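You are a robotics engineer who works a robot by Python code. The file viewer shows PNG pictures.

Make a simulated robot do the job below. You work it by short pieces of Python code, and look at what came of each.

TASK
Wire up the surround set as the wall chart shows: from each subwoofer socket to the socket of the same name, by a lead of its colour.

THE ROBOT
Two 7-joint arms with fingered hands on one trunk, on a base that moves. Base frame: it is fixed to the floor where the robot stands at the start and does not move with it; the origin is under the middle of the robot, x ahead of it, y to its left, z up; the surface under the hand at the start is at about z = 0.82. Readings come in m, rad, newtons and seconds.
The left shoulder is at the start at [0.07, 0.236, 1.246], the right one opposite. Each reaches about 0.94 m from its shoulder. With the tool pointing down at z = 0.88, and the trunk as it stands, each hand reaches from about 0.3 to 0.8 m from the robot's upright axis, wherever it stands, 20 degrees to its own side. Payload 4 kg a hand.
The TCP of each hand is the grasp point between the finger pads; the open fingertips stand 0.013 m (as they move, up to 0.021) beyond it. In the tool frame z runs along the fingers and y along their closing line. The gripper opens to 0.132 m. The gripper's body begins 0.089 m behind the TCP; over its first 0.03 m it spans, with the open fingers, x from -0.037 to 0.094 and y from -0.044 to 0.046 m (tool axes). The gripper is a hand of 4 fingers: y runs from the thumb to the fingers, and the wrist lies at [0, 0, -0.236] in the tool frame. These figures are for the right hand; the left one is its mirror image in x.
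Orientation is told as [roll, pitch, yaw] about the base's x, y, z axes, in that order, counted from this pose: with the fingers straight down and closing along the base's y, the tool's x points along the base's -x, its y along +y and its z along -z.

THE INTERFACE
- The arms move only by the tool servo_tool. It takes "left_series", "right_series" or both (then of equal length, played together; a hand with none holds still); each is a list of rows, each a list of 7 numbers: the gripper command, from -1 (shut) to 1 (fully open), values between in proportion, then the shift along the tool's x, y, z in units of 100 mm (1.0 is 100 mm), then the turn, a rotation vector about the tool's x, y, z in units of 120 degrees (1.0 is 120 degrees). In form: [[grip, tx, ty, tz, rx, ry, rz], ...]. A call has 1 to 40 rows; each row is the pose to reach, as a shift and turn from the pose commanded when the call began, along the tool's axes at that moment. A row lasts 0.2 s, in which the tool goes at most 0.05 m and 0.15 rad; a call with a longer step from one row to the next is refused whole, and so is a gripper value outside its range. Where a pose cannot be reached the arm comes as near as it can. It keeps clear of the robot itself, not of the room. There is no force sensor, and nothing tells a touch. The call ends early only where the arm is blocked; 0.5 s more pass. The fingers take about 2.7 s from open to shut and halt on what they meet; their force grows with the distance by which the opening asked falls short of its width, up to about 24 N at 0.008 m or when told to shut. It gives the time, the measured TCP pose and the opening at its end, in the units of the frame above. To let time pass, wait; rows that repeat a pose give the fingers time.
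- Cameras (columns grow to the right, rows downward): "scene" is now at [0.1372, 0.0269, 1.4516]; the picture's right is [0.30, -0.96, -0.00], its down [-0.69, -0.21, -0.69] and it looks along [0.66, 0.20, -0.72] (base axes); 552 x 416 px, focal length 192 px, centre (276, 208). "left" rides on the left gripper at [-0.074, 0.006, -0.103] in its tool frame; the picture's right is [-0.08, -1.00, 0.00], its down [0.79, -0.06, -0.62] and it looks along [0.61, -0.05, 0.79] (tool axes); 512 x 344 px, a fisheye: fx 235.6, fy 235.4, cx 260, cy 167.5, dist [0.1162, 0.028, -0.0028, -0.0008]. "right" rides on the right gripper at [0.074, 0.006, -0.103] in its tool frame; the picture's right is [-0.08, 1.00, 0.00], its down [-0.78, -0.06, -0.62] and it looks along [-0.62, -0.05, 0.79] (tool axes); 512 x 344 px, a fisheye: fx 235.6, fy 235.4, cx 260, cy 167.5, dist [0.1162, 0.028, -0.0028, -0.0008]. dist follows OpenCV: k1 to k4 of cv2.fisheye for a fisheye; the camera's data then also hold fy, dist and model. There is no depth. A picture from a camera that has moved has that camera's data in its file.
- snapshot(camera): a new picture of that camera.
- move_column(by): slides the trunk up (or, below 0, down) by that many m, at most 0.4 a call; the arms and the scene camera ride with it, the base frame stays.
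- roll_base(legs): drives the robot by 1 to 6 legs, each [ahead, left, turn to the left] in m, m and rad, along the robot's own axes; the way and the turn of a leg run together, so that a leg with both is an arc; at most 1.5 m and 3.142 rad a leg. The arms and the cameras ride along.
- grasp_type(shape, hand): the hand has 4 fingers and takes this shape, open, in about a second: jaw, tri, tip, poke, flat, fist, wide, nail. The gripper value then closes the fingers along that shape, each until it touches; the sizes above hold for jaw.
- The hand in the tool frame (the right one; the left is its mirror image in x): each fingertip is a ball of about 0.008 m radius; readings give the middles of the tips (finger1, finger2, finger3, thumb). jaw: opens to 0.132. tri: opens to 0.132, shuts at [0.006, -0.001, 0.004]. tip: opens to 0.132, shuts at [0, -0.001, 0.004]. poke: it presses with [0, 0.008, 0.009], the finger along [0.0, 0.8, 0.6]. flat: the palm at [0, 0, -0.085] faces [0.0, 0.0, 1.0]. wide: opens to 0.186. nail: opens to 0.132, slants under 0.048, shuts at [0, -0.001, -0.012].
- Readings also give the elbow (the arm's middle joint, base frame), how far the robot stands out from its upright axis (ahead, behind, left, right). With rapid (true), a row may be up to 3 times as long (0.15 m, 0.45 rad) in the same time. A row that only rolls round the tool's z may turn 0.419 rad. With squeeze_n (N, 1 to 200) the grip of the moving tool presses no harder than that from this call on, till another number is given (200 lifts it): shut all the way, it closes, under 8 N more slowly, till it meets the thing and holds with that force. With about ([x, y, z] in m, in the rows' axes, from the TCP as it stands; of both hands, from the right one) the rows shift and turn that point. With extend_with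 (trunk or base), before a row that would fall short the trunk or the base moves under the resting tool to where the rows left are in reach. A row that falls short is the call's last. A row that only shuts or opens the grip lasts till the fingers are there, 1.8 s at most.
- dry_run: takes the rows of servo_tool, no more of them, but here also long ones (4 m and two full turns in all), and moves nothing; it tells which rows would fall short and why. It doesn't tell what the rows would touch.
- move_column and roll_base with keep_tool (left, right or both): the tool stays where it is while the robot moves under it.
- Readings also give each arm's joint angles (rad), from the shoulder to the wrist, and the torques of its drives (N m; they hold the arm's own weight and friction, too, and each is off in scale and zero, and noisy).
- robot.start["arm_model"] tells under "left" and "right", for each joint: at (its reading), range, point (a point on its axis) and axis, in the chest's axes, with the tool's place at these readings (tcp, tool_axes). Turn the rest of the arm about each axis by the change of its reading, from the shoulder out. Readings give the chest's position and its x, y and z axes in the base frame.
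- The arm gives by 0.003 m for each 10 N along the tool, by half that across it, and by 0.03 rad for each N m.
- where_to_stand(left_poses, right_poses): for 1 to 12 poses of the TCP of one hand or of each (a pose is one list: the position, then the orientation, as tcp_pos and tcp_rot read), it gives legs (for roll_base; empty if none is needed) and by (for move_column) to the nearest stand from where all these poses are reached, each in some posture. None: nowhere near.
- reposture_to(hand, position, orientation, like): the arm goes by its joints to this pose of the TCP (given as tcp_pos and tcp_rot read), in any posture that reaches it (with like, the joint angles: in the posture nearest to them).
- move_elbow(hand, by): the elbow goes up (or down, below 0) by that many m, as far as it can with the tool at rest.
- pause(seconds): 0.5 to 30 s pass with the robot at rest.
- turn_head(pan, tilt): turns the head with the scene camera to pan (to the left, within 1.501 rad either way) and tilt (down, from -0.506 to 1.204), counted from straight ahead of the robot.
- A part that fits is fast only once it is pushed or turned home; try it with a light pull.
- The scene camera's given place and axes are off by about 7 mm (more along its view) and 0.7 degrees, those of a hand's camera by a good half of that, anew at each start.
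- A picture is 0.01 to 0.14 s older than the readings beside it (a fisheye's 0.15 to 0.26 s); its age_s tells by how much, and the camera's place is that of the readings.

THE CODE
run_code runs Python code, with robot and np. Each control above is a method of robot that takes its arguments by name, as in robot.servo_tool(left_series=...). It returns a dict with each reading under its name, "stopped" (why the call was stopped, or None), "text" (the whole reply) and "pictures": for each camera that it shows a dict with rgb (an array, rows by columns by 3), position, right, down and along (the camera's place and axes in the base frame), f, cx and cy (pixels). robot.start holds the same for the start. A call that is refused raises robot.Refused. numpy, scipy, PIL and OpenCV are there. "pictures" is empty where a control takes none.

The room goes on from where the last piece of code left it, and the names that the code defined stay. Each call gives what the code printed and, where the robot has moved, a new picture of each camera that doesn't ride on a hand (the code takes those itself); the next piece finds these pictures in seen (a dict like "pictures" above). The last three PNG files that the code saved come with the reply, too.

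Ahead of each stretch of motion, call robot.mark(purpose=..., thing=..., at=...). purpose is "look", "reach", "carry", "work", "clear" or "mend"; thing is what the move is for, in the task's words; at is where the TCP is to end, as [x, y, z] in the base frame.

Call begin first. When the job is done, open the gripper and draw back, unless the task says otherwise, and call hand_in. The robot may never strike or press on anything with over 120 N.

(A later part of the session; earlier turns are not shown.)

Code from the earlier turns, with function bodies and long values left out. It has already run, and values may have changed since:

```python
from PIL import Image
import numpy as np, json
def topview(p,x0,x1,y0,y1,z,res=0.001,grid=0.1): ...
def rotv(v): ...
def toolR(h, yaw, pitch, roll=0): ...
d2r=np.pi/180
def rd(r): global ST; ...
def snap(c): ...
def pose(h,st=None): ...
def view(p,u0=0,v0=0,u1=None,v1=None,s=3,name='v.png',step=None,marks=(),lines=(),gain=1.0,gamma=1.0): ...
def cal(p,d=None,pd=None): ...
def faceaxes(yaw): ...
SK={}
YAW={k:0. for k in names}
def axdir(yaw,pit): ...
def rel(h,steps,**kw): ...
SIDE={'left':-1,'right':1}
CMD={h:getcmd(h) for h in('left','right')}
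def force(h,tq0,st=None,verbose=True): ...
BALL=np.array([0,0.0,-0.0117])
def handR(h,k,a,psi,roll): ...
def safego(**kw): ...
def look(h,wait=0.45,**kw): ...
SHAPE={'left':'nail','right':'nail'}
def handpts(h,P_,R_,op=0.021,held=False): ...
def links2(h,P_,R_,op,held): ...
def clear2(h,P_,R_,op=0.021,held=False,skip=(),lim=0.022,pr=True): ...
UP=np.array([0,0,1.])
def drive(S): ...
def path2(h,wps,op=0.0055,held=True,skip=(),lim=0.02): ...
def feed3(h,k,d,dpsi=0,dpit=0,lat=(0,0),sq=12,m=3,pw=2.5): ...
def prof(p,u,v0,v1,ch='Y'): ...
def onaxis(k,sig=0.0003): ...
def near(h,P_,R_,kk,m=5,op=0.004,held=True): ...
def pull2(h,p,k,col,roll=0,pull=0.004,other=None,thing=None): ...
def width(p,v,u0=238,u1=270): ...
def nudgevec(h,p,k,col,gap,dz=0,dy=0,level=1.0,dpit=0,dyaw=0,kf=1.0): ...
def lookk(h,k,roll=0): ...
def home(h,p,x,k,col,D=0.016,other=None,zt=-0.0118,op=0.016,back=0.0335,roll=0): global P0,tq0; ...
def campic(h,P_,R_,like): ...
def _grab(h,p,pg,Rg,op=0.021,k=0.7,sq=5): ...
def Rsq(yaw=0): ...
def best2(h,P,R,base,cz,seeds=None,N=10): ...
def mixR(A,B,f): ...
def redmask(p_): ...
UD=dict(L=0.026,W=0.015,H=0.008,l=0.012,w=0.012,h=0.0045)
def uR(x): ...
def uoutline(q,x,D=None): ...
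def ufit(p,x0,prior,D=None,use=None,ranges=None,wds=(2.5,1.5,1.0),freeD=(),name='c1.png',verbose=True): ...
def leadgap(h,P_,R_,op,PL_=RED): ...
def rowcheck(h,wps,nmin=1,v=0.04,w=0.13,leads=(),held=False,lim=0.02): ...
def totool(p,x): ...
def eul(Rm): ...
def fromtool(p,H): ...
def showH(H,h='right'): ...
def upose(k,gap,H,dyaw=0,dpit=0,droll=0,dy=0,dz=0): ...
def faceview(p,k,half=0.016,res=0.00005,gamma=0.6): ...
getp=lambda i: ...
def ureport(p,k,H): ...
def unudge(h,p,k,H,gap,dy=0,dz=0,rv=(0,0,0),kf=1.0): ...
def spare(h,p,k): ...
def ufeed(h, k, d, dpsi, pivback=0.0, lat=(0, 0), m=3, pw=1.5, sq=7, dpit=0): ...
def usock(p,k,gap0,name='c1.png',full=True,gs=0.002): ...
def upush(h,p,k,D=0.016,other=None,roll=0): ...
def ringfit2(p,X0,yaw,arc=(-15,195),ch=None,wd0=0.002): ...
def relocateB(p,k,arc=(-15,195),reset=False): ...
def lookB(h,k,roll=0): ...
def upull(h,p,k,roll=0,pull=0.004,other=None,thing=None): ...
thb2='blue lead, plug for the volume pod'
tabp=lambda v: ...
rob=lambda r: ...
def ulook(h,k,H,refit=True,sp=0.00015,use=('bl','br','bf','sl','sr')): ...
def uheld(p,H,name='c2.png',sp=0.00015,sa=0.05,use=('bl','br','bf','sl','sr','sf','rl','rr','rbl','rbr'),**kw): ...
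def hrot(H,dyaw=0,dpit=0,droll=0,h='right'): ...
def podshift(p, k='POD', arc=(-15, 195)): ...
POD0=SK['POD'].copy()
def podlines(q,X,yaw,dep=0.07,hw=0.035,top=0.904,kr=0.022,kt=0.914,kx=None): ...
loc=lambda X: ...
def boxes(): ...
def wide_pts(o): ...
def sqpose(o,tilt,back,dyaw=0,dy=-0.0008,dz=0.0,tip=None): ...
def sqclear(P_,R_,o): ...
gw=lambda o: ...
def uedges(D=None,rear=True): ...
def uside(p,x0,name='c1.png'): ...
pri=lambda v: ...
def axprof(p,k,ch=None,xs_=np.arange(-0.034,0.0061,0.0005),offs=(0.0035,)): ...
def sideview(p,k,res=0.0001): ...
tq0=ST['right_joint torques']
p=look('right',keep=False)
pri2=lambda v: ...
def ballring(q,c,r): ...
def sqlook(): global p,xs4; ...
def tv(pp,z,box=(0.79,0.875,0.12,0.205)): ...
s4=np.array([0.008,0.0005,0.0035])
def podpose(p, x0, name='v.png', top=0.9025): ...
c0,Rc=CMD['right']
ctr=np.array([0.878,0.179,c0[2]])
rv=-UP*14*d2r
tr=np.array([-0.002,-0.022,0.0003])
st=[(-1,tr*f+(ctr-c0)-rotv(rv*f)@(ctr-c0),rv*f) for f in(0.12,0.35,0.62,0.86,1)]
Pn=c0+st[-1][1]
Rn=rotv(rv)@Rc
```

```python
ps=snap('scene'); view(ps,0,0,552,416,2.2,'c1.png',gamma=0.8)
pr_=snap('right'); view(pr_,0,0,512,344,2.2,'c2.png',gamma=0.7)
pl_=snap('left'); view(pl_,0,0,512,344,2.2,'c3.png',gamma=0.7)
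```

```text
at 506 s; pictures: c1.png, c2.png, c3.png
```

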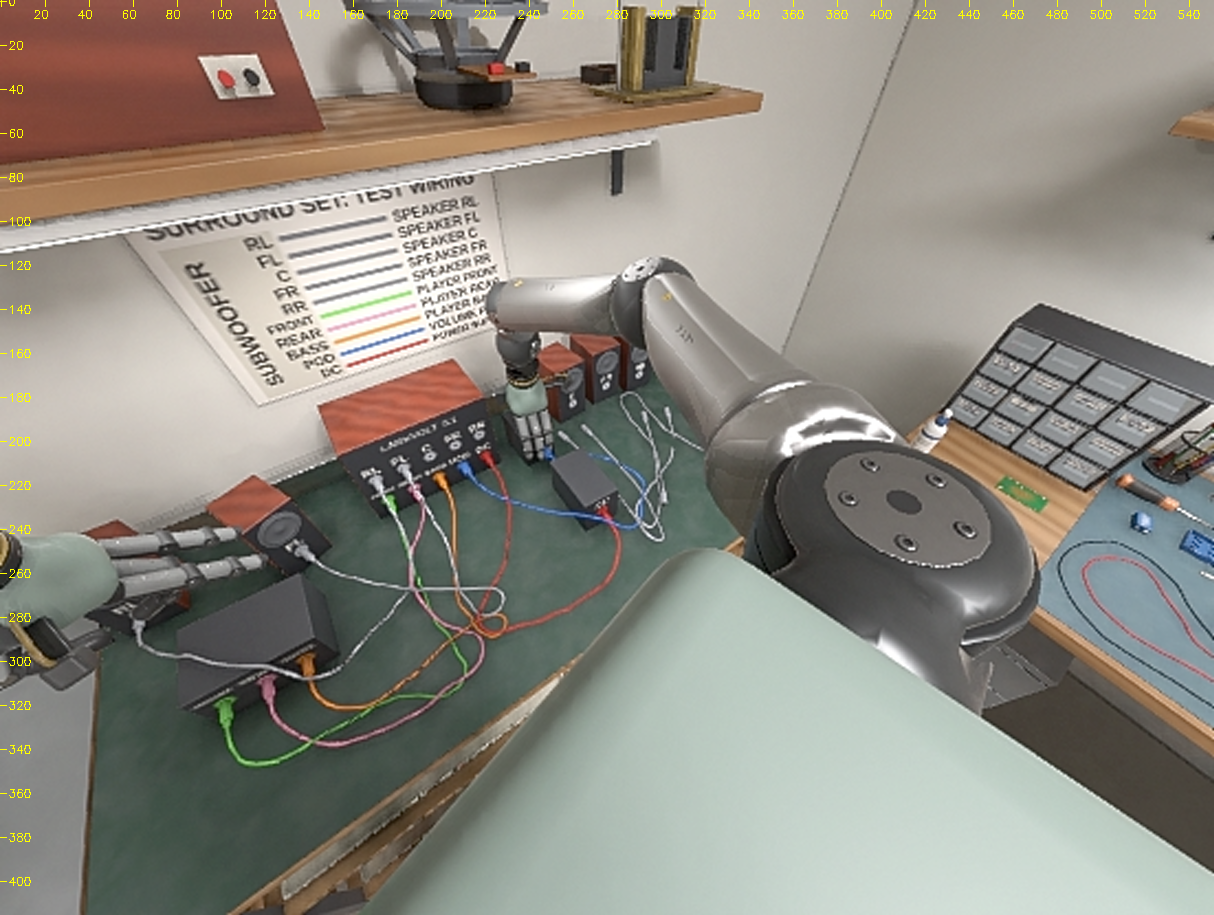

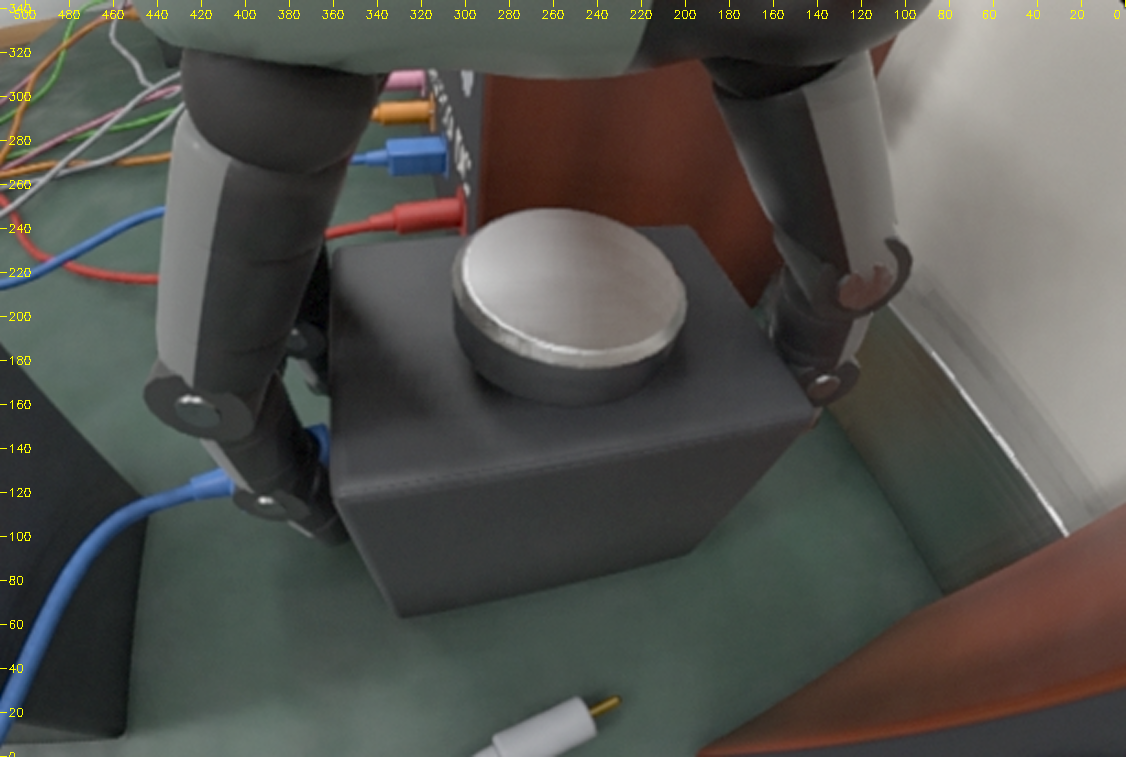

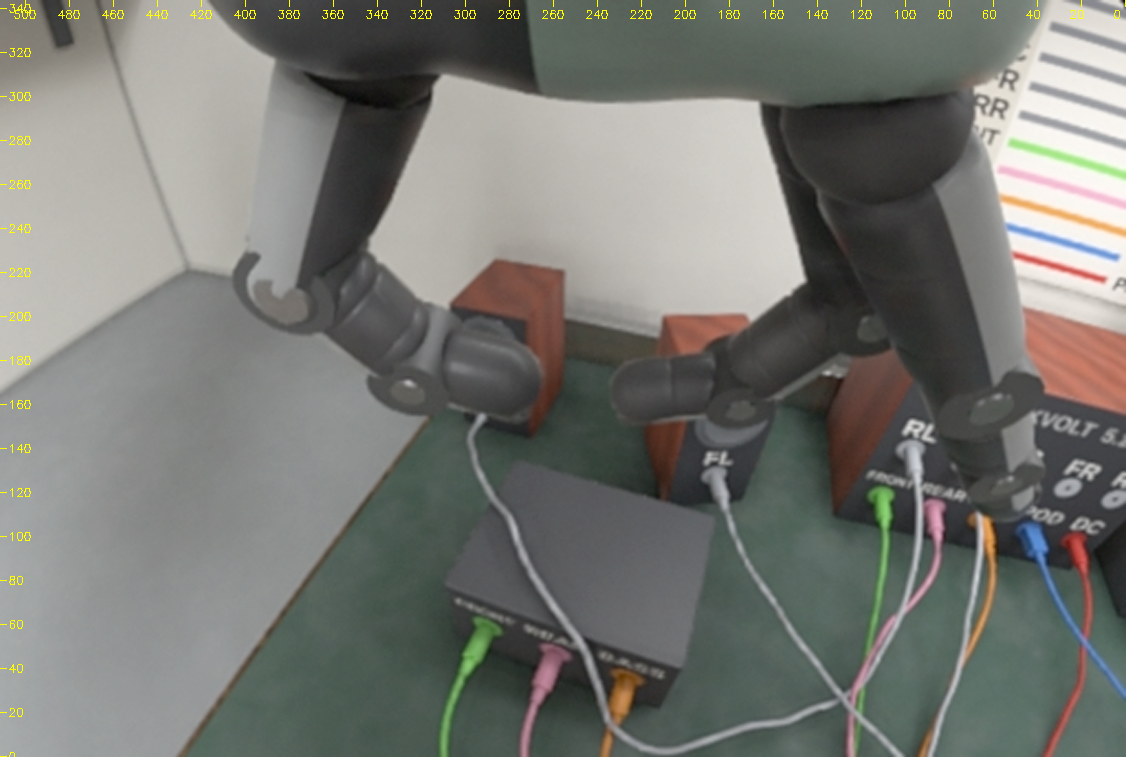

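```python
_hp_old=handpts
def handpts(h,P_,R_,op=0.021,held=False):
    if SHAPE[h] in('jaw','wide'):
        sx=SIDE[h]; o=op/2
        L={'cam':((sx*0.078,0.006,-0.106),0.022),'th':((0,-o-0.01,0.004),0.01),'thD':((0,-0.026-0.78*o,-0.012-0.08*o),0.01),'thP':((0,-0.044-0.44*o,-0.046),0.012),'thK':((0,-0.032,-0.098),0.013)}
        for n_,x_ in(('f1',0.023*sx),('f2',0),('f3',-0.023*sx)):
            L.update({n_:((x_,o+0.008,0.005),0.0083),n_+'D':((x_,0.026+0.75*o,-0.010-0.1*o),0.009),n_+'P':((x_,0.045+0.42*o,-0.045),0.011),n_+'K':((x_,0.03,-0.095),0.014)})
        for f in('th','f1','f2','f3'):
            for a,b in(('D','P'),('P','K')): L[f+a+b]=(tuple((np.array(L[f+a][0])+np.array(L[f+b][0]))/2),L[f+a][1])
        return {k:(P_+R_@np.array(v),r) for k,(v,r) in L.items()}
    return _hp_old(h,P_,R_,op,held)
def handgap2(PL,RL_,opL,PR,RR_,opR,heldL=False):
    A=links2('left',PL,RL_,opL,heldL); B=links2('right',PR,RR_,opR,False)
    return min((round(float(np.linalg.norm(c-d)-r1-r2),3),a,b) for a,(c,r1) in A.items() for b,(d,r2) in B.items())
k='POD'; n=axdir(YAW[k],0); _,e1,_=faceaxes(YAW[k])
def holdpod(along=0.045,z=0.874,tilt=5*d2r,side=6*d2r):
    R=rotv([0,0,YAW[k]])@rotv([side,0,0])@rotv([0,-tilt,0])@toolR('right',np.pi,0)
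    P=SK[k]+n*along; P[2]=z; return P,R
sv=SHAPE['right']; SHAPE['right']='jaw'
for tilt in(0,5,10):
  for side in (6,):
    PR,RR=holdpod(0.045,0.876,tilt*d2r,side*d2r); print('tilt',tilt,'wrist',(PR-RR[:,2]*0.236).round(3)); clear2('right',PR,RR,0.080)
    for a,psi,roll in((14,8,20),(18,8,20),(18,10,25)):
        RLl=handR('left',k,a*d2r,psi*d2r,roll*d2r); PL=SK[k]-n*(0.0355-0.002)-RLl@BALL
        print('   ',a,psi,roll,handgap2(PL,RLl,0.005,PR,RR,0.066,True),end=' '); clear2('left',PL-n*0.008,RLl,0.020)
SHAPE['right']=sv
```

```text
tilt 0 wrist [0.872 0.132 1.111]
clear POD f1 6 | sBASS thP 7 | knob f1 15 | C f1P 17
    14 8 20 (0.028, 'f3D', 'f3P') clear DC f1DP3 -3
    18 8 20 (0.029, 'f3D', 'f3P') clear DC f1DP6 -5
    18 10 25 (0.03, 'f3D', 'f3P') clear DC f1DP3 -5
tilt 5 wrist [0.851 0.133 1.11 ]
clear POD f3 6 | sBASS thP 7 | knob f2 15 | C f1P 19
    14 8 20 (0.02, 'body-25,30,-105', 'body-25,-30,-105') clear DC f1DP3 -3
    18 8 20 (0.025, 'f3D', 'f3P') clear DC f1DP6 -5
    18 10 25 (0.025, 'body-25,30,-105', 'body-25,-30,-105') clear DC f1DP3 -5
tilt 10 wrist [0.831 0.134 1.107]
clear POD f3 6 | sBASS thP 8 | knob f3 15 | C f1P 20
    14 8 20 (0.011, 'body-25,30,-105', 'body-25,-30,-105') clear DC f1DP3 -3
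    18 8 20 (0.017, 'body-25,30,-105', 'body-25,-30,-105') clear DC f1DP6 -5
    18 10 25 (0.016, 'body-25,30,-105', 'body-25,-30,-105') clear DC f1DP3 -5
at 506 s; pictures: none, as the robot has not moved
```

```python
sv=SHAPE['right']; SHAPE['right']='jaw'
PR,RR=holdpod(0.047,0.876,4*d2r,5*d2r); out=[]
for a in(8,11,14,18):
    for psi in(-8,-4,0,4):
        for roll in(10,20,28,35):
            RLl=handR('left',k,a*d2r,psi*d2r,roll*d2r); PL0=SK[k]-n*(0.0355+0.006)-RLl@BALL; PL1=SK[k]-n*0.031-RLl@BALL
            c0=clear2('left',PL0,RLl,0.020,pr=False,lim=0.05); c1=clear2('left',PL1,RLl,0.005,True,pr=False,lim=0.05); g=handgap2(PL1,RLl,0.005,PR,RR,0.066,True)
            out.append((min(c0[0][0],c1[0][0],g[0]*1000),a,psi,roll,c0[:2],c1[:2],g))
out.sort(key=lambda a:-a[0])
for o in out[:14]: print(o)
SHAPE['right']=sv
```

```text
(11.0, 8, 4, 35, [(12, 'DC', 'f1D'), (31, 'POD', 'th')], [(14, 'DC', 'f1D'), (19, 'POD', 'f3DP6')], (0.011, 'body-25,30,-105', 'body-25,-30,-105'))
(11.0, 11, 0, 35, [(13, 'DC', 'cam'), (30, 'POD', 'f3DP6')], [(13, 'DC', 'cam'), (17, 'POD', 'f3DP3')], (0.011, 'f3D', 'f3P'))
(11, 11, 4, 35, [(11, 'DC', 'f1DP3'), (31, 'POD', 'th')], [(13, 'DC', 'f1DP3'), (20, 'POD', 'f3DP3')], (0.015, 'body-25,30,-105', 'body-25,-30,-105'))
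(10, 11, 0, 28, [(10, 'DC', 'f1DP3'), (29, 'POD', 'f3DP6')], [(12, 'DC', 'cam'), (15, 'POD', 'f3DP6')], (0.011, 'body-25,30,-105', 'body-25,-30,-105'))
(9.0, 8, 0, 35, [(17, 'DC', 'f1DP3'), (29, 'POD', 'f3DP6')], [(16, 'POD', 'f3DP3'), (18, 'DC', 'cam')], (0.009, 'body-25,30,-105', 'body-25,-30,-105'))
(9.0, 11, -4, 20, [(10, 'DC', 'f1DP6'), (23, 'POD', 'f3P')], [(11, 'POD', 'f3DP6'), (16, 'DC', 'cam')], (0.009, 'f3D', 'f3P'))
(9, 14, 4, 35, [(9, 'DC', 'cam'), (31, 'POD', 'th')], [(9, 'DC', 'cam'), (21, 'POD', 'th')], (0.017, 'f3', 'f3P'))
(8, 8, 0, 20, [(8, 'DC', 'f1DP6'), (25, 'POD', 'f3P')], [(13, 'POD', 'f3P'), (15, 'DC', 'f1P')], (0.009, 'body-25,30,-105', 'body-25,-30,-105'))
(8, 14, -4, 20, [(8, 'DC', 'f1P'), (26, 'POD', 'f3P')], [(11, 'DC', 'cam'), (12, 'POD', 'f3DP6')], (0.009, 'f3D', 'f3P'))
(8, 14, 0, 35, [(8, 'DC', 'cam'), (32, 'POD', 'f3DP6')], [(8, 'DC', 'cam'), (17, 'POD', 'f3DP3')], (0.011, 'f3', 'f3P'))
(7.0, 8, -4, 10, [(8, 'DC', 'f1P'), (21, 'POD', 'f3P')], [(9, 'POD', 'f3P'), (17, 'DC', 'f1P')], (0.007, 'body-25,30,-140', 'w0.15'))
(7.0, 8, -4, 20, [(12, 'DC', 'f1DP6'), (21, 'POD', 'f3P')], [(10, 'POD', 'f3DP6'), (19, 'DC', 'f1P')], (0.007, 'body-25,30,-105', 'body-25,-30,-105'))
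(7.0, 8, 0, 28, [(11, 'DC', 'f1DP3'), (27, 'POD', 'f3DP6')], [(13, 'POD', 'f3DP6'), (17, 'DC', 'f1DP3')], (0.007, 'body-25,30,-105', 'body-25,-30,-105'))
(7, 8, 4, 28, [(7, 'DC', 'f1DP3'), (31, 'POD', 'f3P')], [(12, 'DC', 'f1DP3'), (17, 'POD', 'f3DP6')], (0.008, 'body-25,30,-105', 'body-25,-30,-105'))
at 506 s; pictures: none, as the robot has not moved
```

```python
sv=SHAPE['right']; SHAPE['right']='jaw'; sk0=SK['POD'].copy(); SK['POD']=np.array([0.847,0.160,sk0[2]])
for al,ti in((0.047,4),(0.042,4),(0.047,0)):
  PR,RR=holdpod(al,0.876,ti*d2r,5*d2r); out=[]; print('---',al,ti,'wrist',(PR-RR[:,2]*0.236).round(3)); clear2('right',PR,RR,0.066)
  for a in(11,14,18,22):
    for psi in(0,4,8):
        for roll in(5,12,20):
            RLl=handR('left',k,a*d2r,psi*d2r,roll*d2r); PL0=SK[k]-n*(0.0355+0.006)-RLl@BALL; PL1=SK[k]-n*0.031-RLl@BALL
            c0=clear2('left',PL0,RLl,0.020,pr=False,lim=0.05); c1=clear2('left',PL1,RLl,0.005,True,pr=False,lim=0.05); g=handgap2(PL1,RLl,0.005,PR,RR,0.066,True)
            out.append((min(c0[0][0],c1[0][0],g[0]*1000),a,psi,roll,c0[:2],c1[:2],g))
  out.sort(key=lambda a:-a[0])
  for o in out[:5]: print(o)
PR,RR=holdpod(0.045,0.876,4*d2r,5*d2r); RLl=handR('left',k,14*d2r,4*d2r,15*d2r); PL1=SK[k]-n*0.022-RLl@BALL
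for base in((0.135,0.2,0.1),(0.135,0.25,0.1),(0.135,0.25,0.2),(0.135,0.3,0.1),(0.135,0.2,0.2),(0.135,0.3,0.2)):
    for cz in(1.32,1.22,1.15):
        print(base,cz,best2('right',PR,RR,base,cz)[:2],best2('left',PL1,RLl,base,cz)[:2])
SHAPE['right']=sv; SK['POD']=sk0
```

```text
--- 0.047 4 wrist [0.877 0.139 1.111]
clear POD f3 -1 | sBASS thP 7 | knob f2 9 | C f1P 20
(14, 11, 0, 12, [(15, 'DC', 'cam'), (26, 'POD', 'f3P')], [(14, 'POD', 'f3P'), (15, 'DC', 'cam')], (0.015, 'body-25,30,-140', 'w0.15'))
(14.0, 11, 4, 5, [(15, 'DC', 'f1P'), (31, 'POD', 'th')], [(16, 'DC', 'cam'), (18, 'POD', 'f3P')], (0.014, 'body-25,30,-105', 'body-25,30,-105'))
(14, 11, 4, 12, [(14, 'DC', 'cam'), (30, 'POD', 'f3P')], [(14, 'DC', 'cam'), (17, 'POD', 'f3P')], (0.015, 'w0.15', 'body-25,-30,-140'))
(14, 11, 8, 20, [(14, 'DC', 'f1DP3'), (28, 'plug sDC', 'thP')], [(14, 'DC', 'cam'), (19, 'POD', 'thD')], (0.017, 'body-25,30,-105', 'body-25,-30,-105'))
(13.0, 11, 0, 5, [(16, 'DC', 'cam'), (27, 'POD', 'f3P')], [(15, 'POD', 'f3P'), (16, 'DC', 'cam')], (0.013, 'body-25,30,-105', 'body-25,30,-105'))
--- 0.042 4 wrist [0.872 0.139 1.111]
clear POD f3 -1 | sBASS thP 7 | knob f2 9 | C f1P 21
(13.0, 11, 8, 20, [(14, 'DC', 'f1DP3'), (28, 'plug sDC', 'thP')], [(14, 'DC', 'cam'), (19, 'POD', 'thD')], (0.013, 'body-25,30,-105', 'body-25,-30,-105'))
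(11.0, 11, 4, 12, [(14, 'DC', 'cam'), (30, 'POD', 'f3P')], [(14, 'DC', 'cam'), (17, 'POD', 'f3P')], (0.011, 'w0.15', 'body-25,-30,-105'))
(11.0, 11, 4, 20, [(13, 'DC', 'cam'), (30, 'POD', 'f3P')], [(13, 'DC', 'cam'), (18, 'POD', 'f3P')], (0.011, 'body-25,30,-105', 'body-25,-30,-105'))
(11.0, 11, 8, 12, [(12, 'DC', 'f1P'), (29, 'POD', 'thD')], [(14, 'DC', 'cam'), (19, 'POD', 'thD')], (0.011, 'w0.15', 'body-25,-30,-105'))
(11, 14, 0, 5, [(11, 'DC', 'cam'), (29, 'POD', 'f3P')], [(11, 'DC', 'cam'), (16, 'POD', 'f3P')], (0.013, 'body-25,30,-105', 'body-25,30,-105'))
--- 0.047 0 wrist [0.894 0.138 1.111]
clear POD f3 -1 | sBASS thP 7 | knob f2 9 | C f1P 20
(15, 11, 0, 5, [(16, 'DC', 'cam'), (27, 'POD', 'f3P')], [(15, 'POD', 'f3P'), (16, 'DC', 'cam')], (0.02, 'body-25,30,-105', 'body-25,30,-105'))
(15, 11, 4, 5, [(15, 'DC', 'f1P'), (31, 'POD', 'th')], [(16, 'DC', 'cam'), (18, 'POD', 'f3P')], (0.021, 'body-25,30,-105', 'body-25,30,-105'))
(14, 11, 0, 12, [(15, 'DC', 'cam'), (26, 'POD', 'f3P')], [(14, 'POD', 'f3P'), (15, 'DC', 'cam')], (0.018, 'f3DP3', 'f3DP'))
(14, 11, 0, 20, [(14, 'DC', 'cam'), (27, 'POD', 'f3P')], [(14, 'DC', 'cam'), (15, 'POD', 'f3DP6')], (0.017, 'f3D', 'f3P'))
(14, 11, 4, 12, [(14, 'DC', 'cam'), (30, 'POD', 'f3P')], [(14, 'DC', 'cam'), (17, 'POD', 'f3P')], (0.023, 'f3DP6', 'f3P'))
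(0.135, 0.2, 0.1) 1.32 ('ok', 0.29) ('FAIL 0.002', 0.18)
(0.135, 0.2, 0.1) 1.22 ('ok', 0.28) ('ok', 0.3)
(0.135, 0.2, 0.1) 1.15 ('ok', 0.19) ('ok', 0.32)
(0.135, 0.25, 0.1) 1.32 ('ok', 0.37) ('FAIL 0.002', 0.05)
(0.135, 0.25, 0.1) 1.22 ('ok', 0.29) ('FAIL 0.002', 0.12)
(0.135, 0.25, 0.1) 1.15 ('ok', 0.13) ('ok', 0.16)
(0.135, 0.25, 0.2) 1.32 ('ok', 0.43) ('FAIL 0.033', 0.0)
(0.135, 0.25, 0.2) 1.22 ('ok', 0.34) ('FAIL 0.019', 0.0)
(0.135, 0.25, 0.2) 1.15 ('ok', 0.29) ('FAIL 0.011', 0.0)
(0.135, 0.3, 0.1) 1.32 ('ok', 0.43) ('FAIL 0.026', 0.0)
(0.135, 0.3, 0.1) 1.22 ('ok', 0.28) ('FAIL 0.011', 0.0)
(0.135, 0.3, 0.1) 1.15 ('ok', 0.23) ('FAIL 0.007', 0.0)
(0.135, 0.2, 0.2) 1.32 ('ok', 0.38) ('FAIL 0.011', 0.0)
(0.135, 0.2, 0.2) 1.22 ('ok', 0.34) ('FAIL 0.003', 0.08)
(0.135, 0.2, 0.2) 1.15 ('ok', 0.3) ('FAIL 0.002', 0.12)
(0.135, 0.3, 0.2) 1.32 ('ok', 0.43) ('FAIL 0.066', 0.0)
(0.135, 0.3, 0.2) 1.22 ('ok', 0.34) ('FAIL 0.053', 0.0)
(0.135, 0.3, 0.2) 1.15 ('ok', 0.29) ('FAIL 0.046', 0.0)
at 506 s; pictures: none, as the robot has not moved
```

```python
sk0=SK['POD'].copy(); SK['POD']=np.array([0.847,0.160,sk0[2]])
PR,RR=holdpod(0.05,0.876,0*d2r,7*d2r); RLl=handR('left',k,12*d2r,4*d2r,12*d2r); PL1=SK[k]-n*0.022-RLl@BALL; SK['POD']=sk0
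def relpose(h,kk,a,psi,roll,back=0.022):
    R_=handR(h,kk,a*d2r,psi*d2r,roll*d2r); return SK[kk]-axdir(YAW[kk],0)*back-R_@BALL,R_
tests=[('right',PR,RR),('left',PL1,RLl),('left',)+relpose('left','sBASS',18,6,12),('right',)+relpose('right','sDC',18,5,9),('right',)+relpose('right','sBASS',18,5,9)]
for base in((0.135,0.2,0.05),(0.135,0.2,0.1),(0.135,0.16,0.05),(0.135,0.16,0.1),(0.135,0.12,0.15),(0.135,0.22,0.0)):
    for cz in(1.32,1.25):
        print(base,cz,[best2(h_,P_,R_,base,cz)[:2] for h_,P_,R_ in tests])
```

```text
(0.135, 0.2, 0.05) 1.32 [('FAIL 0.026', 0.18), ('FAIL 0.002', 0.2), ('ok', 0.58), ('ok', 0.32), ('FAIL 0.009', 0.0)]
(0.135, 0.2, 0.05) 1.25 [('FAIL 0.008', 0.21), ('ok', 0.29), ('ok', 0.51), ('ok', 0.39), ('FAIL 0.002', 0.06)]
(0.135, 0.2, 0.1) 1.32 [('FAIL 0.013', 0.2), ('ok', 0.13), ('ok', 0.57), ('ok', 0.43), ('FAIL 0.003', 0.09)]
(0.135, 0.2, 0.1) 1.25 [('ok', 0.28), ('ok', 0.18), ('ok', 0.51), ('ok', 0.45), ('ok', 0.15)]
(0.135, 0.16, 0.05) 1.32 [('FAIL 0.037', 0.17), ('ok', 0.34), ('ok', 0.58), ('ok', 0.2), ('FAIL 0.038', 0.0)]
(0.135, 0.16, 0.05) 1.25 [('FAIL 0.019', 0.16), ('ok', 0.42), ('ok', 0.51), ('ok', 0.24), ('FAIL 0.021', 0.0)]
(0.135, 0.16, 0.1) 1.32 [('FAIL 0.024', 0.18), ('ok', 0.22), ('ok', 0.57), ('ok', 0.29), ('FAIL 0.020', 0.0)]
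(0.135, 0.16, 0.1) 1.25 [('FAIL 0.006', 0.21), ('ok', 0.31), ('ok', 0.51), ('ok', 0.35), ('FAIL 0.003', 0.02)]
(0.135, 0.12, 0.15) 1.32 [('FAIL 0.024', 0.18), ('ok', 0.22), ('ok', 0.57), ('ok', 0.26), ('FAIL 0.033', 0.0)]
(0.135, 0.12, 0.15) 1.25 [('FAIL 0.006', 0.21), ('ok', 0.32), ('ok', 0.51), ('ok', 0.3), ('FAIL 0.013', 0.0)]
(0.135, 0.22, 0.0) 1.32 [('FAIL 0.035', 0.17), ('ok', 0.25), ('ok', 0.58), ('ok', 0.29), ('FAIL 0.013', 0.0)]
(0.135, 0.22, 0.0) 1.25 [('FAIL 0.016', 0.19), ('ok', 0.34), ('ok', 0.51), ('ok', 0.35), ('FAIL 0.002', 0.04)]
at 506 s; pictures: none, as the robot has not moved
```

```python
P_,R_=CMD['right']; print(P_, pose('right')[0])
robot.mark(purpose='mend',thing=thb2,at=[float(a) for a in P_+np.array([-0.02,0,0.105])])
st=[(-1,(0,0,0.005)),(-1,(0,0,0.011)),(-1,(0,0,0.017)),(gw(0.15),(0,0,0.023)),(gw(0.15),(0,0,0.031)),(gw(0.15),(0,0,0.043)),(gw(0.15),(-0.001,0,0.060)),(gw(0.15),(-0.004,0,0.080),(0,0,0.08)),(gw(0.12),(-0.010,0,0.096),(0,0,0.21)),(gw(0.10),(-0.017,0,0.104),(0,0,0.34)),(gw(0.09),(-0.020,0,0.106),(0,0,0.42))]
r=rel('right',st)
p=look('right',keep=False); view(p,0,0,512,344,2.2,'c1.png',gamma=0.7,lines=podlines(cal(p),SK['POD'],YAW['POD'],0.1,0.033,0.9025,0.0235,0.917))
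```

```text
[0.87755753 0.15074071 0.87817378] [0.879  0.1522 0.8792]
right 11 rows; err mm [ 0.5 -0.4  0.1] mrad [-5. -2.  2.] open 0.1214 tq [19.87, -3.87, 9.32, -0.68, 0.02, 0.36, 0.27] stopped None
pic 313 no rings
at 510 s; pictures: scene, c1.png
```

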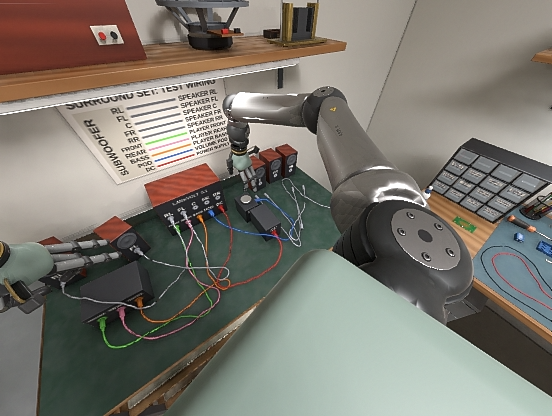

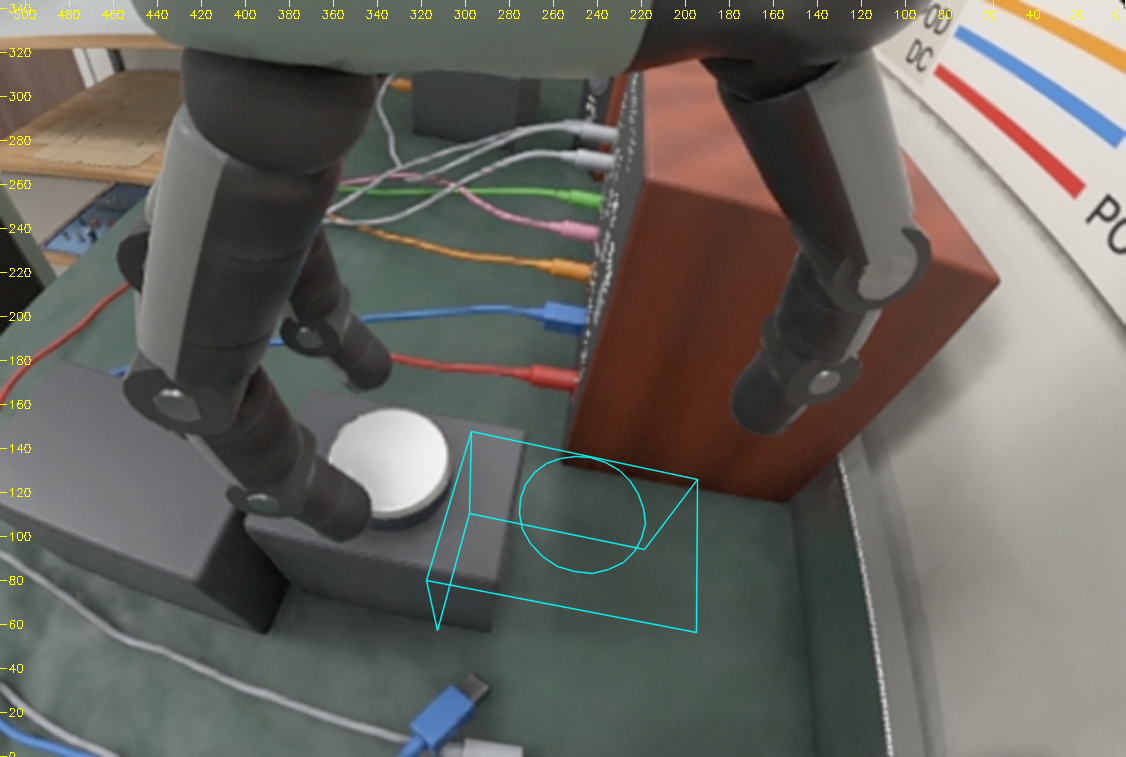

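```python
print(ST['text'][:1400])
ps=snap('scene'); view(ps,200,150,330,270,8,'c1.png',gamma=0.7)
im=topview(cal(p),0.66,0.98,0.0,0.28,0.9025,0.0004,0.02); Image.fromarray(np.clip(255*(im/255.)**0.6,0,255).astype(np.uint8)).save('c2.png')
im=topview(cal(p),0.66,0.98,0.0,0.28,0.822,0.0004,0.02); Image.fromarray(np.clip(255*(im/255.)**0.6,0,255).astype(np.uint8)).save('c3.png')
```

```text
time: 508.7
left_tcp_pos: [0.6209, 0.6806, 1.1196]
left_tcp_rot: [-0.007, 0.209, -2.88]
left_opening: 0.0167
left_shape: nail
left_fingertips: [[-0.0232, 0.1031, -0.0111], [0.0, 0.0161, -0.0111], [0.0227, 0.1014, -0.0113], [0.0001, -0.0167, -0.0122]]
left_joint angles: [2.143, 0.456, -1.965, 1.941, -1.255, 0.216, 1.485]
left_joint torques: [24.93, 0.61, 7.65, -3.87, 0.24, -0.13, -0.13]
left_elbow: [0.3847, 0.8831, 1.4869]
right_tcp_pos: [0.8581, 0.1503, 0.9843]
right_tcp_rot: [-0.141, 0.005, 1.787]
right_opening: 0.1214
right_shape: wide
right_fingertips: [[0.0223, 0.0565, 0.0046], [-0.0004, 0.0949, -0.0079], [-0.0227, 0.0558, 0.0048], [0.0005, -0.0688, 0.004]]
right_joint angles: [1.728, 0.871, -1.962, 1.155, -1.223, 0.152, -1.244]
right_joint torques: [19.87, -3.87, 9.32, -0.68, 0.02, 0.36, 0.27]
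right_elbow: [0.5456, 0.052, 1.3463]
right joints allow a turn about the tool's z of: [4.363, -1.92]
trunk travel left (down, up): [-0.799, 0.141]
robot x, y, heading: [0.1282, 0.4527, 0.234]
stands out: [0.723, 0.288, 0.434, 0.56]
chest position: [0.1327, 0.4522, 1.3217]
chest axes: [[0.9736, 0.228, -0.004], [-0.228, 0.9737, 0.0011], [0.0041, -0.0001, 1.0]]
head pan, tilt: [-0.85, 0.85]
at 511 s; pictures: c1.png, c2.png, c3.png
```

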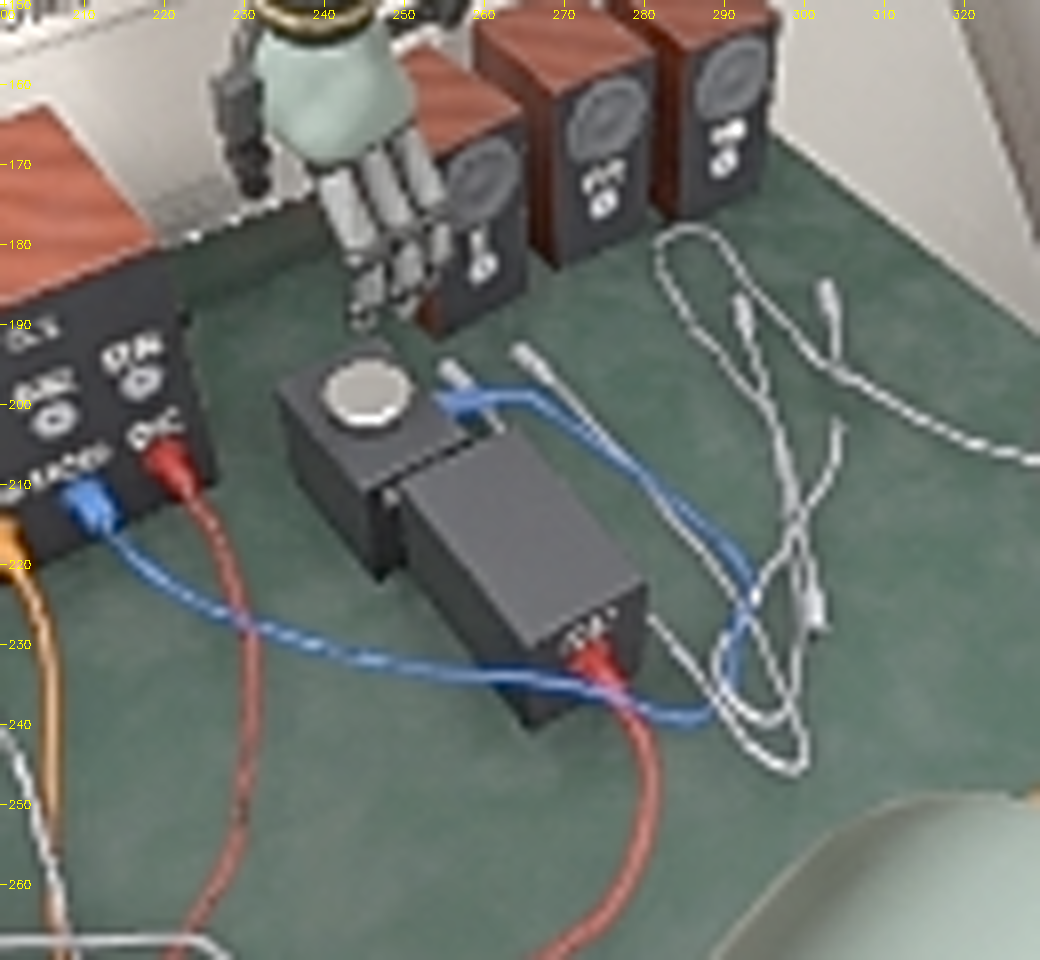

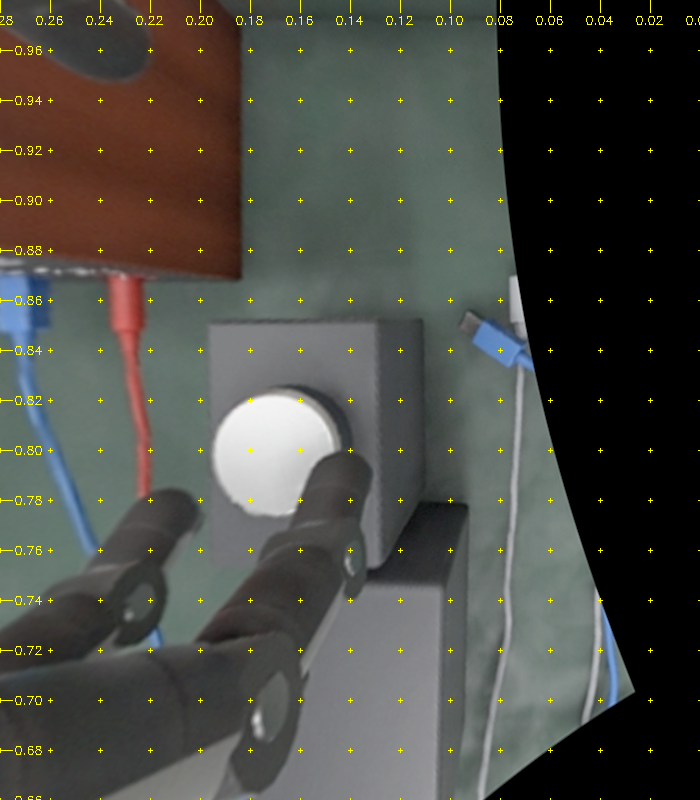

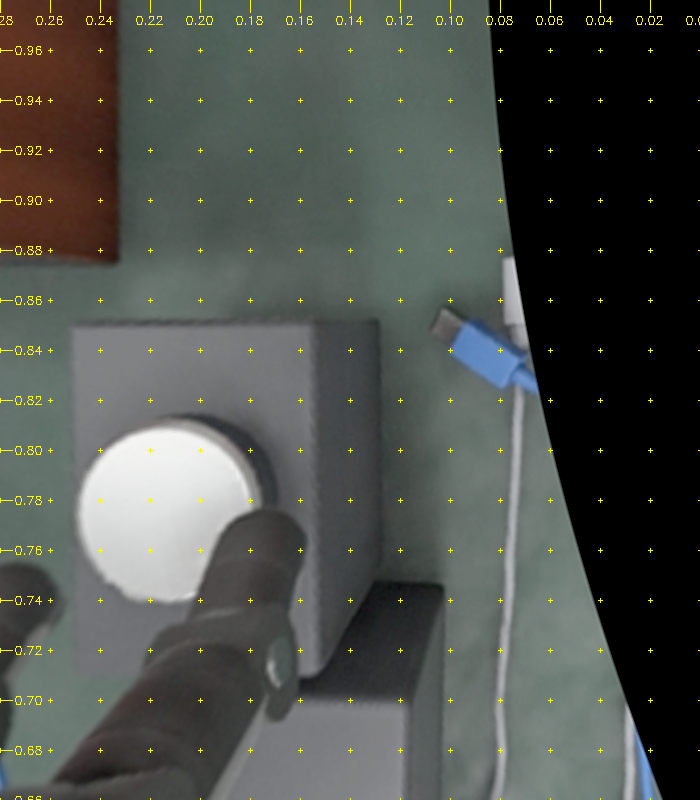

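```python
print(UD)
SK['POD']=np.array([0.752,0.163,SK['POD'][2]]); YAW['POD']=0.0; n=axdir(0,0)
def holdpodL(along=0.05,z=0.876,tilt=5*d2r,side=6*d2r,kk='POD'):
    R=rotv([0,0,YAW[kk]])@rotv([side,0,0])@rotv([0,-tilt,0])@toolR('left',np.pi,0)
    P=SK[kk]+axdir(YAW[kk],0)*along; P[2]=z; return P,R
svs=dict(SHAPE); SHAPE['left']='jaw'; SHAPE['right']='nail'; sk0=SK['POD'].copy()
for fx,fy in((0.83,0.155),(0.845,0.155)):
  SK['POD']=np.array([fx,fy,sk0[2]])
  for al,ti,sd in((0.05,4,3),(0.05,8,3),(0.06,8,3)):
    PL,RLl=holdpodL(al,0.876,ti*d2r,sd*d2r); print('---',fx,al,ti,'wrist',(PL-RLl[:,2]*0.236).round(3),end=' '); clear2('left',PL,RLl,0.066); out=[]
    for a in(11,14,18):
      for psi in(0,4,8):
        for roll in(0,6,12,20):
            RR=handR('right',k,a*d2r,psi*d2r,roll*d2r); P0=SK[k]-n*(0.0355+0.006)-RR@BALL; P1=SK[k]-n*0.031-RR@BALL
            c0=clear2('right',P0,RR,0.020,pr=False,lim=0.05); c1=clear2('right',P1,RR,0.005,True,pr=False,lim=0.05)
            A=links2('left',PL,RLl,0.066,False); B=links2('right',P1,RR,0.005,True); g=min((round(float(np.linalg.norm(c-d)-r1-r2),3),a_,b_) for a_,(c,r1) in A.items() for b_,(d,r2) in B.items())
            out.append((min(c0[0][0],c1[0][0],g[0]*1000),a,psi,roll,c0[:2],c1[:2],g))
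    out.sort(key=lambda a:-a[0])
    for o in out[:2]: print('   ',o)
    RR=handR('right',k,14*d2r,4*d2r,6*d2r); P1=SK[k]-n*0.022-RR@BALL
    for base in((0.135,0.10,-0.1),(0.135,0.06,-0.05),(0.135,0.12,-0.2),(0.135,0.16,-0.2)):
        print('   ',base,[(best2('left',PL,RLl,base,cz)[:2],best2('right',P1,RR,base,cz)[:2]) for cz in(1.2,)])
SHAPE.update(svs); SK['POD']=sk0
```

```text
{'L': 0.026, 'W': 0.015, 'H': 0.0106, 'l': 0.011, 'w': 0.0121, 'h': 0.008}
--- 0.83 0.05 4 wrist [0.864 0.143 1.111] clear POD th 0 | knob th 9 | sBASS f2P 10
    (13, 11, 0, 20, [(13, 'DC', 'cam'), (27, 'POD', 'f3P')], [(13, 'DC', 'cam'), (15, 'POD', 'f3DP6')], (0.018, 'body-25,-30,-140', 'w0.15'))
    (12, 11, 0, 12, [(15, 'DC', 'cam'), (18, 'plug sDC', 'f3')], [(12, 'plug sDC', 'f3'), (14, 'POD', 'f3P')], (0.015, 'body-25,30,-105', 'body-25,30,-105'))
    (0.135, 0.1, -0.1) [(('ok', 0.21), ('ok', 0.14))]
    (0.135, 0.06, -0.05) [(('ok', 0.22), ('FAIL 0.003', 0.1))]
    (0.135, 0.12, -0.2) [(('ok', 0.14), ('FAIL 0.005', 0.01))]
    (0.135, 0.16, -0.2) [(('ok', 0.18), ('ok', 0.14))]
--- 0.83 0.05 8 wrist [0.847 0.143 1.109] clear POD th 0 | knob th 9 | sBASS f2P 10
    (11, 14, 0, 12, [(11, 'DC', 'cam'), (19, 'plug sDC', 'f3')], [(11, 'DC', 'cam'), (13, 'plug sDC', 'f3')], (0.013, 'body-25,30,-105', 'body-25,30,-105'))
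    (9.0, 11, 4, 20, [(11, 'DC', 'cam'), (30, 'POD', 'f3P')], [(11, 'DC', 'cam'), (18, 'POD', 'f3P')], (0.009, 'body-25,-30,-140', 'w0.15'))
    (0.135, 0.1, -0.1) [(('ok', 0.29), ('ok', 0.14))]
    (0.135, 0.06, -0.05) [(('ok', 0.23), ('FAIL 0.003', 0.1))]
    (0.135, 0.12, -0.2) [(('ok', 0.27), ('FAIL 0.005', 0.01))]
    (0.135, 0.16, -0.2) [(('ok', 0.27), ('ok', 0.14))]
--- 0.83 0.06 8 wrist [0.857 0.143 1.109] clear POD th 0 | knob th 9 | sBASS f2P 10
    (13, 11, 0, 20, [(13, 'DC', 'cam'), (27, 'POD', 'f3P')], [(13, 'DC', 'cam'), (15, 'POD', 'f3DP6')], (0.018, 'body-25,-30,-140', 'w0.15'))
    (12, 11, 0, 12, [(15, 'DC', 'cam'), (18, 'plug sDC', 'f3')], [(12, 'plug sDC', 'f3'), (14, 'POD', 'f3P')], (0.017, 'body-25,-30,-140', 'w0.15'))
    (0.135, 0.1, -0.1) [(('ok', 0.25), ('ok', 0.14))]
    (0.135, 0.06, -0.05) [(('ok', 0.27), ('FAIL 0.003', 0.1))]
    (0.135, 0.12, -0.2) [(('ok', 0.27), ('FAIL 0.005', 0.01))]
    (0.135, 0.16, -0.2) [(('ok', 0.23), ('ok', 0.14))]
--- 0.845 0.05 4 wrist [0.879 0.143 1.111] clear POD th 0 | knob th 9 | sBASS f2P 10 | C thP 20
    (13, 11, 0, 20, [(13, 'DC', 'cam'), (27, 'POD', 'f3P')], [(13, 'DC', 'cam'), (15, 'POD', 'f3DP6')], (0.018, 'body-25,-30,-140', 'w0.15'))
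    (12, 11, 0, 12, [(15, 'DC', 'cam'), (16, 'plug sDC', 'f3')], [(12, 'plug sDC', 'f3'), (14, 'POD', 'f3P')], (0.015, 'body-25,30,-105', 'body-25,30,-105'))
    (0.135, 0.1, -0.1) [(('ok', 0.3), ('FAIL 0.003', 0.08))]
    (0.135, 0.06, -0.05) [(('ok', 0.31), ('ok', 0.06))]
    (0.135, 0.12, -0.2) [(('ok', 0.27), ('FAIL 0.006', 0.0))]
    (0.135, 0.16, -0.2) [(('ok', 0.24), ('FAIL 0.004', 0.07))]
--- 0.845 0.05 8 wrist [0.862 0.143 1.109] clear POD th 0 | knob th 9 | sBASS f2P 10 | C thP 22
    (11, 14, 0, 12, [(11, 'DC', 'cam'), (17, 'plug sDC', 'f3')], [(11, 'DC', 'cam'), (13, 'plug sDC', 'f3')], (0.013, 'body-25,30,-105', 'body-25,30,-105'))
    (9.0, 11, 4, 20, [(11, 'DC', 'cam'), (30, 'POD', 'f3P')], [(11, 'DC', 'cam'), (18, 'POD', 'f3P')], (0.009, 'body-25,-30,-140', 'w0.15'))
    (0.135, 0.1, -0.1) [(('ok', 0.27), ('FAIL 0.003', 0.08))]
    (0.135, 0.06, -0.05) [(('ok', 0.29), ('ok', 0.06))]
    (0.135, 0.12, -0.2) [(('ok', 0.27), ('FAIL 0.006', 0.0))]
    (0.135, 0.16, -0.2) [(('ok', 0.24), ('FAIL 0.004', 0.07))]
--- 0.845 0.06 8 wrist [0.872 0.143 1.109] clear POD th 0 | knob th 9 | sBASS f3P 10 | C thP 19
    (13, 11, 0, 20, [(13, 'DC', 'cam'), (27, 'POD', 'f3P')], [(13, 'DC', 'cam'), (15, 'POD', 'f3DP6')], (0.018, 'body-25,-30,-140', 'w0.15'))
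    (12, 11, 0, 12, [(15, 'DC', 'cam'), (16, 'plug sDC', 'f3')], [(12, 'plug sDC', 'f3'), (14, 'POD', 'f3P')], (0.017, 'body-25,-30,-140', 'w0.15'))
    (0.135, 0.1, -0.1) [(('ok', 0.3), ('FAIL 0.003', 0.08))]
    (0.135, 0.06, -0.05) [(('ok', 0.31), ('ok', 0.06))]
    (0.135, 0.12, -0.2) [(('ok', 0.24), ('FAIL 0.006', 0.0))]
    (0.135, 0.16, -0.2) [(('ok', 0.28), ('FAIL 0.004', 0.07))]
at 511 s; pictures: none, as the robot has not moved
```

```python
sk0=SK['POD'].copy(); SK['POD']=np.array([0.825,0.155,sk0[2]])
PL,RLl=holdpodL(0.055,0.876,5*d2r,3*d2r)
RRa=handR('right',k,11*d2r,0,0); Pa=SK[k]-n*0.02-RRa@BALL
RRb=handR('right',k,11*d2r,0,14*d2r); Pb=SK[k]-n*0.022-RRb@BALL
SK['POD']=sk0
sd=[[1.7,0.3,-2.0,0.8,-1.1,0.3,0.8],[1.7,0.6,-2.3,0.6,-1.1,0.3,0.8]]; sdl=[[1.7,0.3,-2.0,0.8,-1.1,0.3,-2.4],[1.7,0.6,-2.3,0.6,-1.1,0.3,-2.4]]
res=[]
for by in(0.10,0.14,0.18):
    for hd in(-0.2,-0.13,-0.06,0.0):
        for cz in(1.2,1.25,1.3):
            base=(0.138,by,hd); a=best2('left',PL,RLl,base,cz,sdl); b=best2('right',Pa,RRa,base,cz,sd); c=best2('right',Pb,RRb,base,cz,sd)
            if all(x[0]=='ok' for x in(a,b,c)): res.append((min(a[1],b[1],c[1]),base,cz,a[2],b[2]))
res.sort(key=lambda a:-a[0])
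for r_ in res[:8]: print(r_)
```

```text
at 511 s; pictures: none, as the robot has not moved
```

```python
for by in(0.10,0.14,0.18):
    for hd in(-0.2,-0.1,0.0):
        row=[]
        for cz in(1.2,1.27):
            base=(0.138,by,hd); a=best2('left',PL,RLl,base,cz); b=best2('right',Pa,RRa,base,cz); row.append((cz,a[:2],b[:2]))
        print(base,row,a[2],b[2])
```

```text
(0.138, 0.1, -0.2) [(1.2, ('ok', 0.26), ('FAIL 0.045', 0.0)), (1.27, ('ok', 0.3), ('FAIL 0.034', 0.0))] [1.57, 0.1, -2.18, 0.6, -1.17, 0.4, -2.33] [0.99, -0.4, -0.59, 0.58, -0.8, -1.28, -0.29]
(0.138, 0.1, -0.1) [(1.2, ('ok', 0.2), ('FAIL 0.010', 0.0)), (1.27, ('ok', 0.3), ('ok', 0.04))] [0.94, -0.1, -0.14, 0.77, -0.28, -1.65, 2.11] [1.02, -0.36, -0.51, 0.53, -0.79, -1.33, -0.29]
(0.138, 0.1, 0.0) [(1.2, ('ok', 0.21), ('ok', 0.18)), (1.27, ('ok', 0.2), ('ok', 0.17))] [1.1, -0.2, -0.21, 0.46, -0.3, -1.5, 2.15] [1.01, -0.24, -0.49, 0.63, -1.06, -1.34, -0.01]
(0.138, 0.14, -0.2) [(1.2, ('ok', 0.26), ('FAIL 0.021', 0.0)), (1.27, ('ok', 0.31), ('FAIL 0.003', 0.0))] [0.87, -0.07, -0.17, 0.89, 0.05, -1.7, 1.88] [1.01, -0.4, -0.5, 0.52, -0.69, -1.33, -0.46]
(0.138, 0.14, -0.1) [(1.2, ('ok', 0.23), ('FAIL 0.002', 0.12)), (1.27, ('ok', 0.25), ('ok', 0.13))] [1.01, -0.15, -0.18, 0.63, -0.31, -1.59, 2.2] [1.03, -0.27, -0.53, 0.58, -1.03, -1.29, -0.1]
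(0.138, 0.14, 0.0) [(1.2, ('ok', 0.14), ('ok', 0.31)), (1.27, ('FAIL 0.004', 0.11), ('ok', 0.29))] [1.17, -0.29, -0.22, 0.31, -0.1, -1.42, 2.02] [1.5, -0.11, -1.93, 0.77, -1.16, 0.04, 0.94]
(0.138, 0.18, -0.2) [(1.2, ('ok', 0.2), ('FAIL 0.004', 0.05)), (1.27, ('ok', 0.28), ('ok', 0.08))] [0.94, -0.12, -0.18, 0.77, -0.09, -1.65, 2.06] [1.03, -0.32, -0.52, 0.54, -0.92, -1.29, -0.28]
(0.138, 0.18, -0.1) [(1.2, ('ok', 0.18), ('ok', 0.25)), (1.27, ('ok', 0.18), ('ok', 0.22))] [1.11, -0.22, -0.22, 0.44, -0.24, -1.5, 2.2] [1.48, -0.19, -1.91, 0.67, -1.16, 0.06, 0.82]
(0.138, 0.18, 0.0) [(1.2, ('FAIL 0.006', 0.05), ('ok', 0.33)), (1.27, ('FAIL 0.018', 0.05), ('ok', 0.34))] [1.2, -0.35, -0.23, 0.24, -0.04, -1.38, 2.02] [1.53, 0.01, -1.95, 0.93, -1.13, 0.04, 0.97]
at 511 s; pictures: none, as the robot has not moved
```

```python
SK['POD']=np.array([0.752,0.1625,SK['POD'][2]]); YAW['POD']=0.0
Rg=rotv([4*d2r,0,0])@toolR('right',0,5*d2r); Pg=np.array([0.790,0.1625,0.877]); Ph=Pg-Rg[:,2]*0.066
print(Ph); clear2('right',Pg,Rg,0.088); clear2('right',Pg+np.array([0.085,-0.004,0]),Rg,0.066)
robot.mark(purpose='mend',thing='volume pod',at=[float(a) for a in Ph])
wps=[(Ph,Rg,gw(0.092))]
print(path2('right',wps,0.12,False))
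r=safego(right=wps,w=0.145,squeeze_n=20); print(ST['right_fingertips'])
p=look('right',keep=False); view(p,0,0,512,344,2.2,'c1.png',gamma=0.7,lines=podlines(cal(p),SK['POD'],YAW['POD'],0.1,0.033,0.9025,0.0235,0.917))
im=topview(cal(p),0.70,0.95,-0.12,0.16,0.826,0.00035,0.02); Image.fromarray(np.clip(255*(im/255.)**0.6,0,255).astype(np.uint8)).save('c2.png')
```

```text
[0.78424772 0.15791359 0.94258869]
clear POD th 11 | knob th 20
clear POD f1 -4 | sBASS f2P 7 | knob f1 22
right path {}
{}
14 rows; every row is in reach
right
right 14 rows; err mm [-0.5 -1.5 -0.4] mrad [-3.  2. -4.] open 0.0912 tq [17.24, -1.41, 10.2, 1.01, 0.01, 0.45, 0.21] stopped None
[[0.0232, 0.0544, 0.0048], [-0.0003, 0.0545, 0.0047], [-0.0221, 0.0541, 0.0044], [-0.0002, -0.056, 0.002]]
pic 315 pd [ 0.3  0.3 -0.2  0.2 -0.   1.9] {'FR': [0.1, 0.1], 'RR': [0.1, 0.0], 'sC': [-0.1, -0.0], 'sFL': [0.1, 0.0], 'sFRONT': [0.2, 0.0], 'sREAR': [0.1, -0.1]}
at 515 s; pictures: scene, c1.png, c2.png
```

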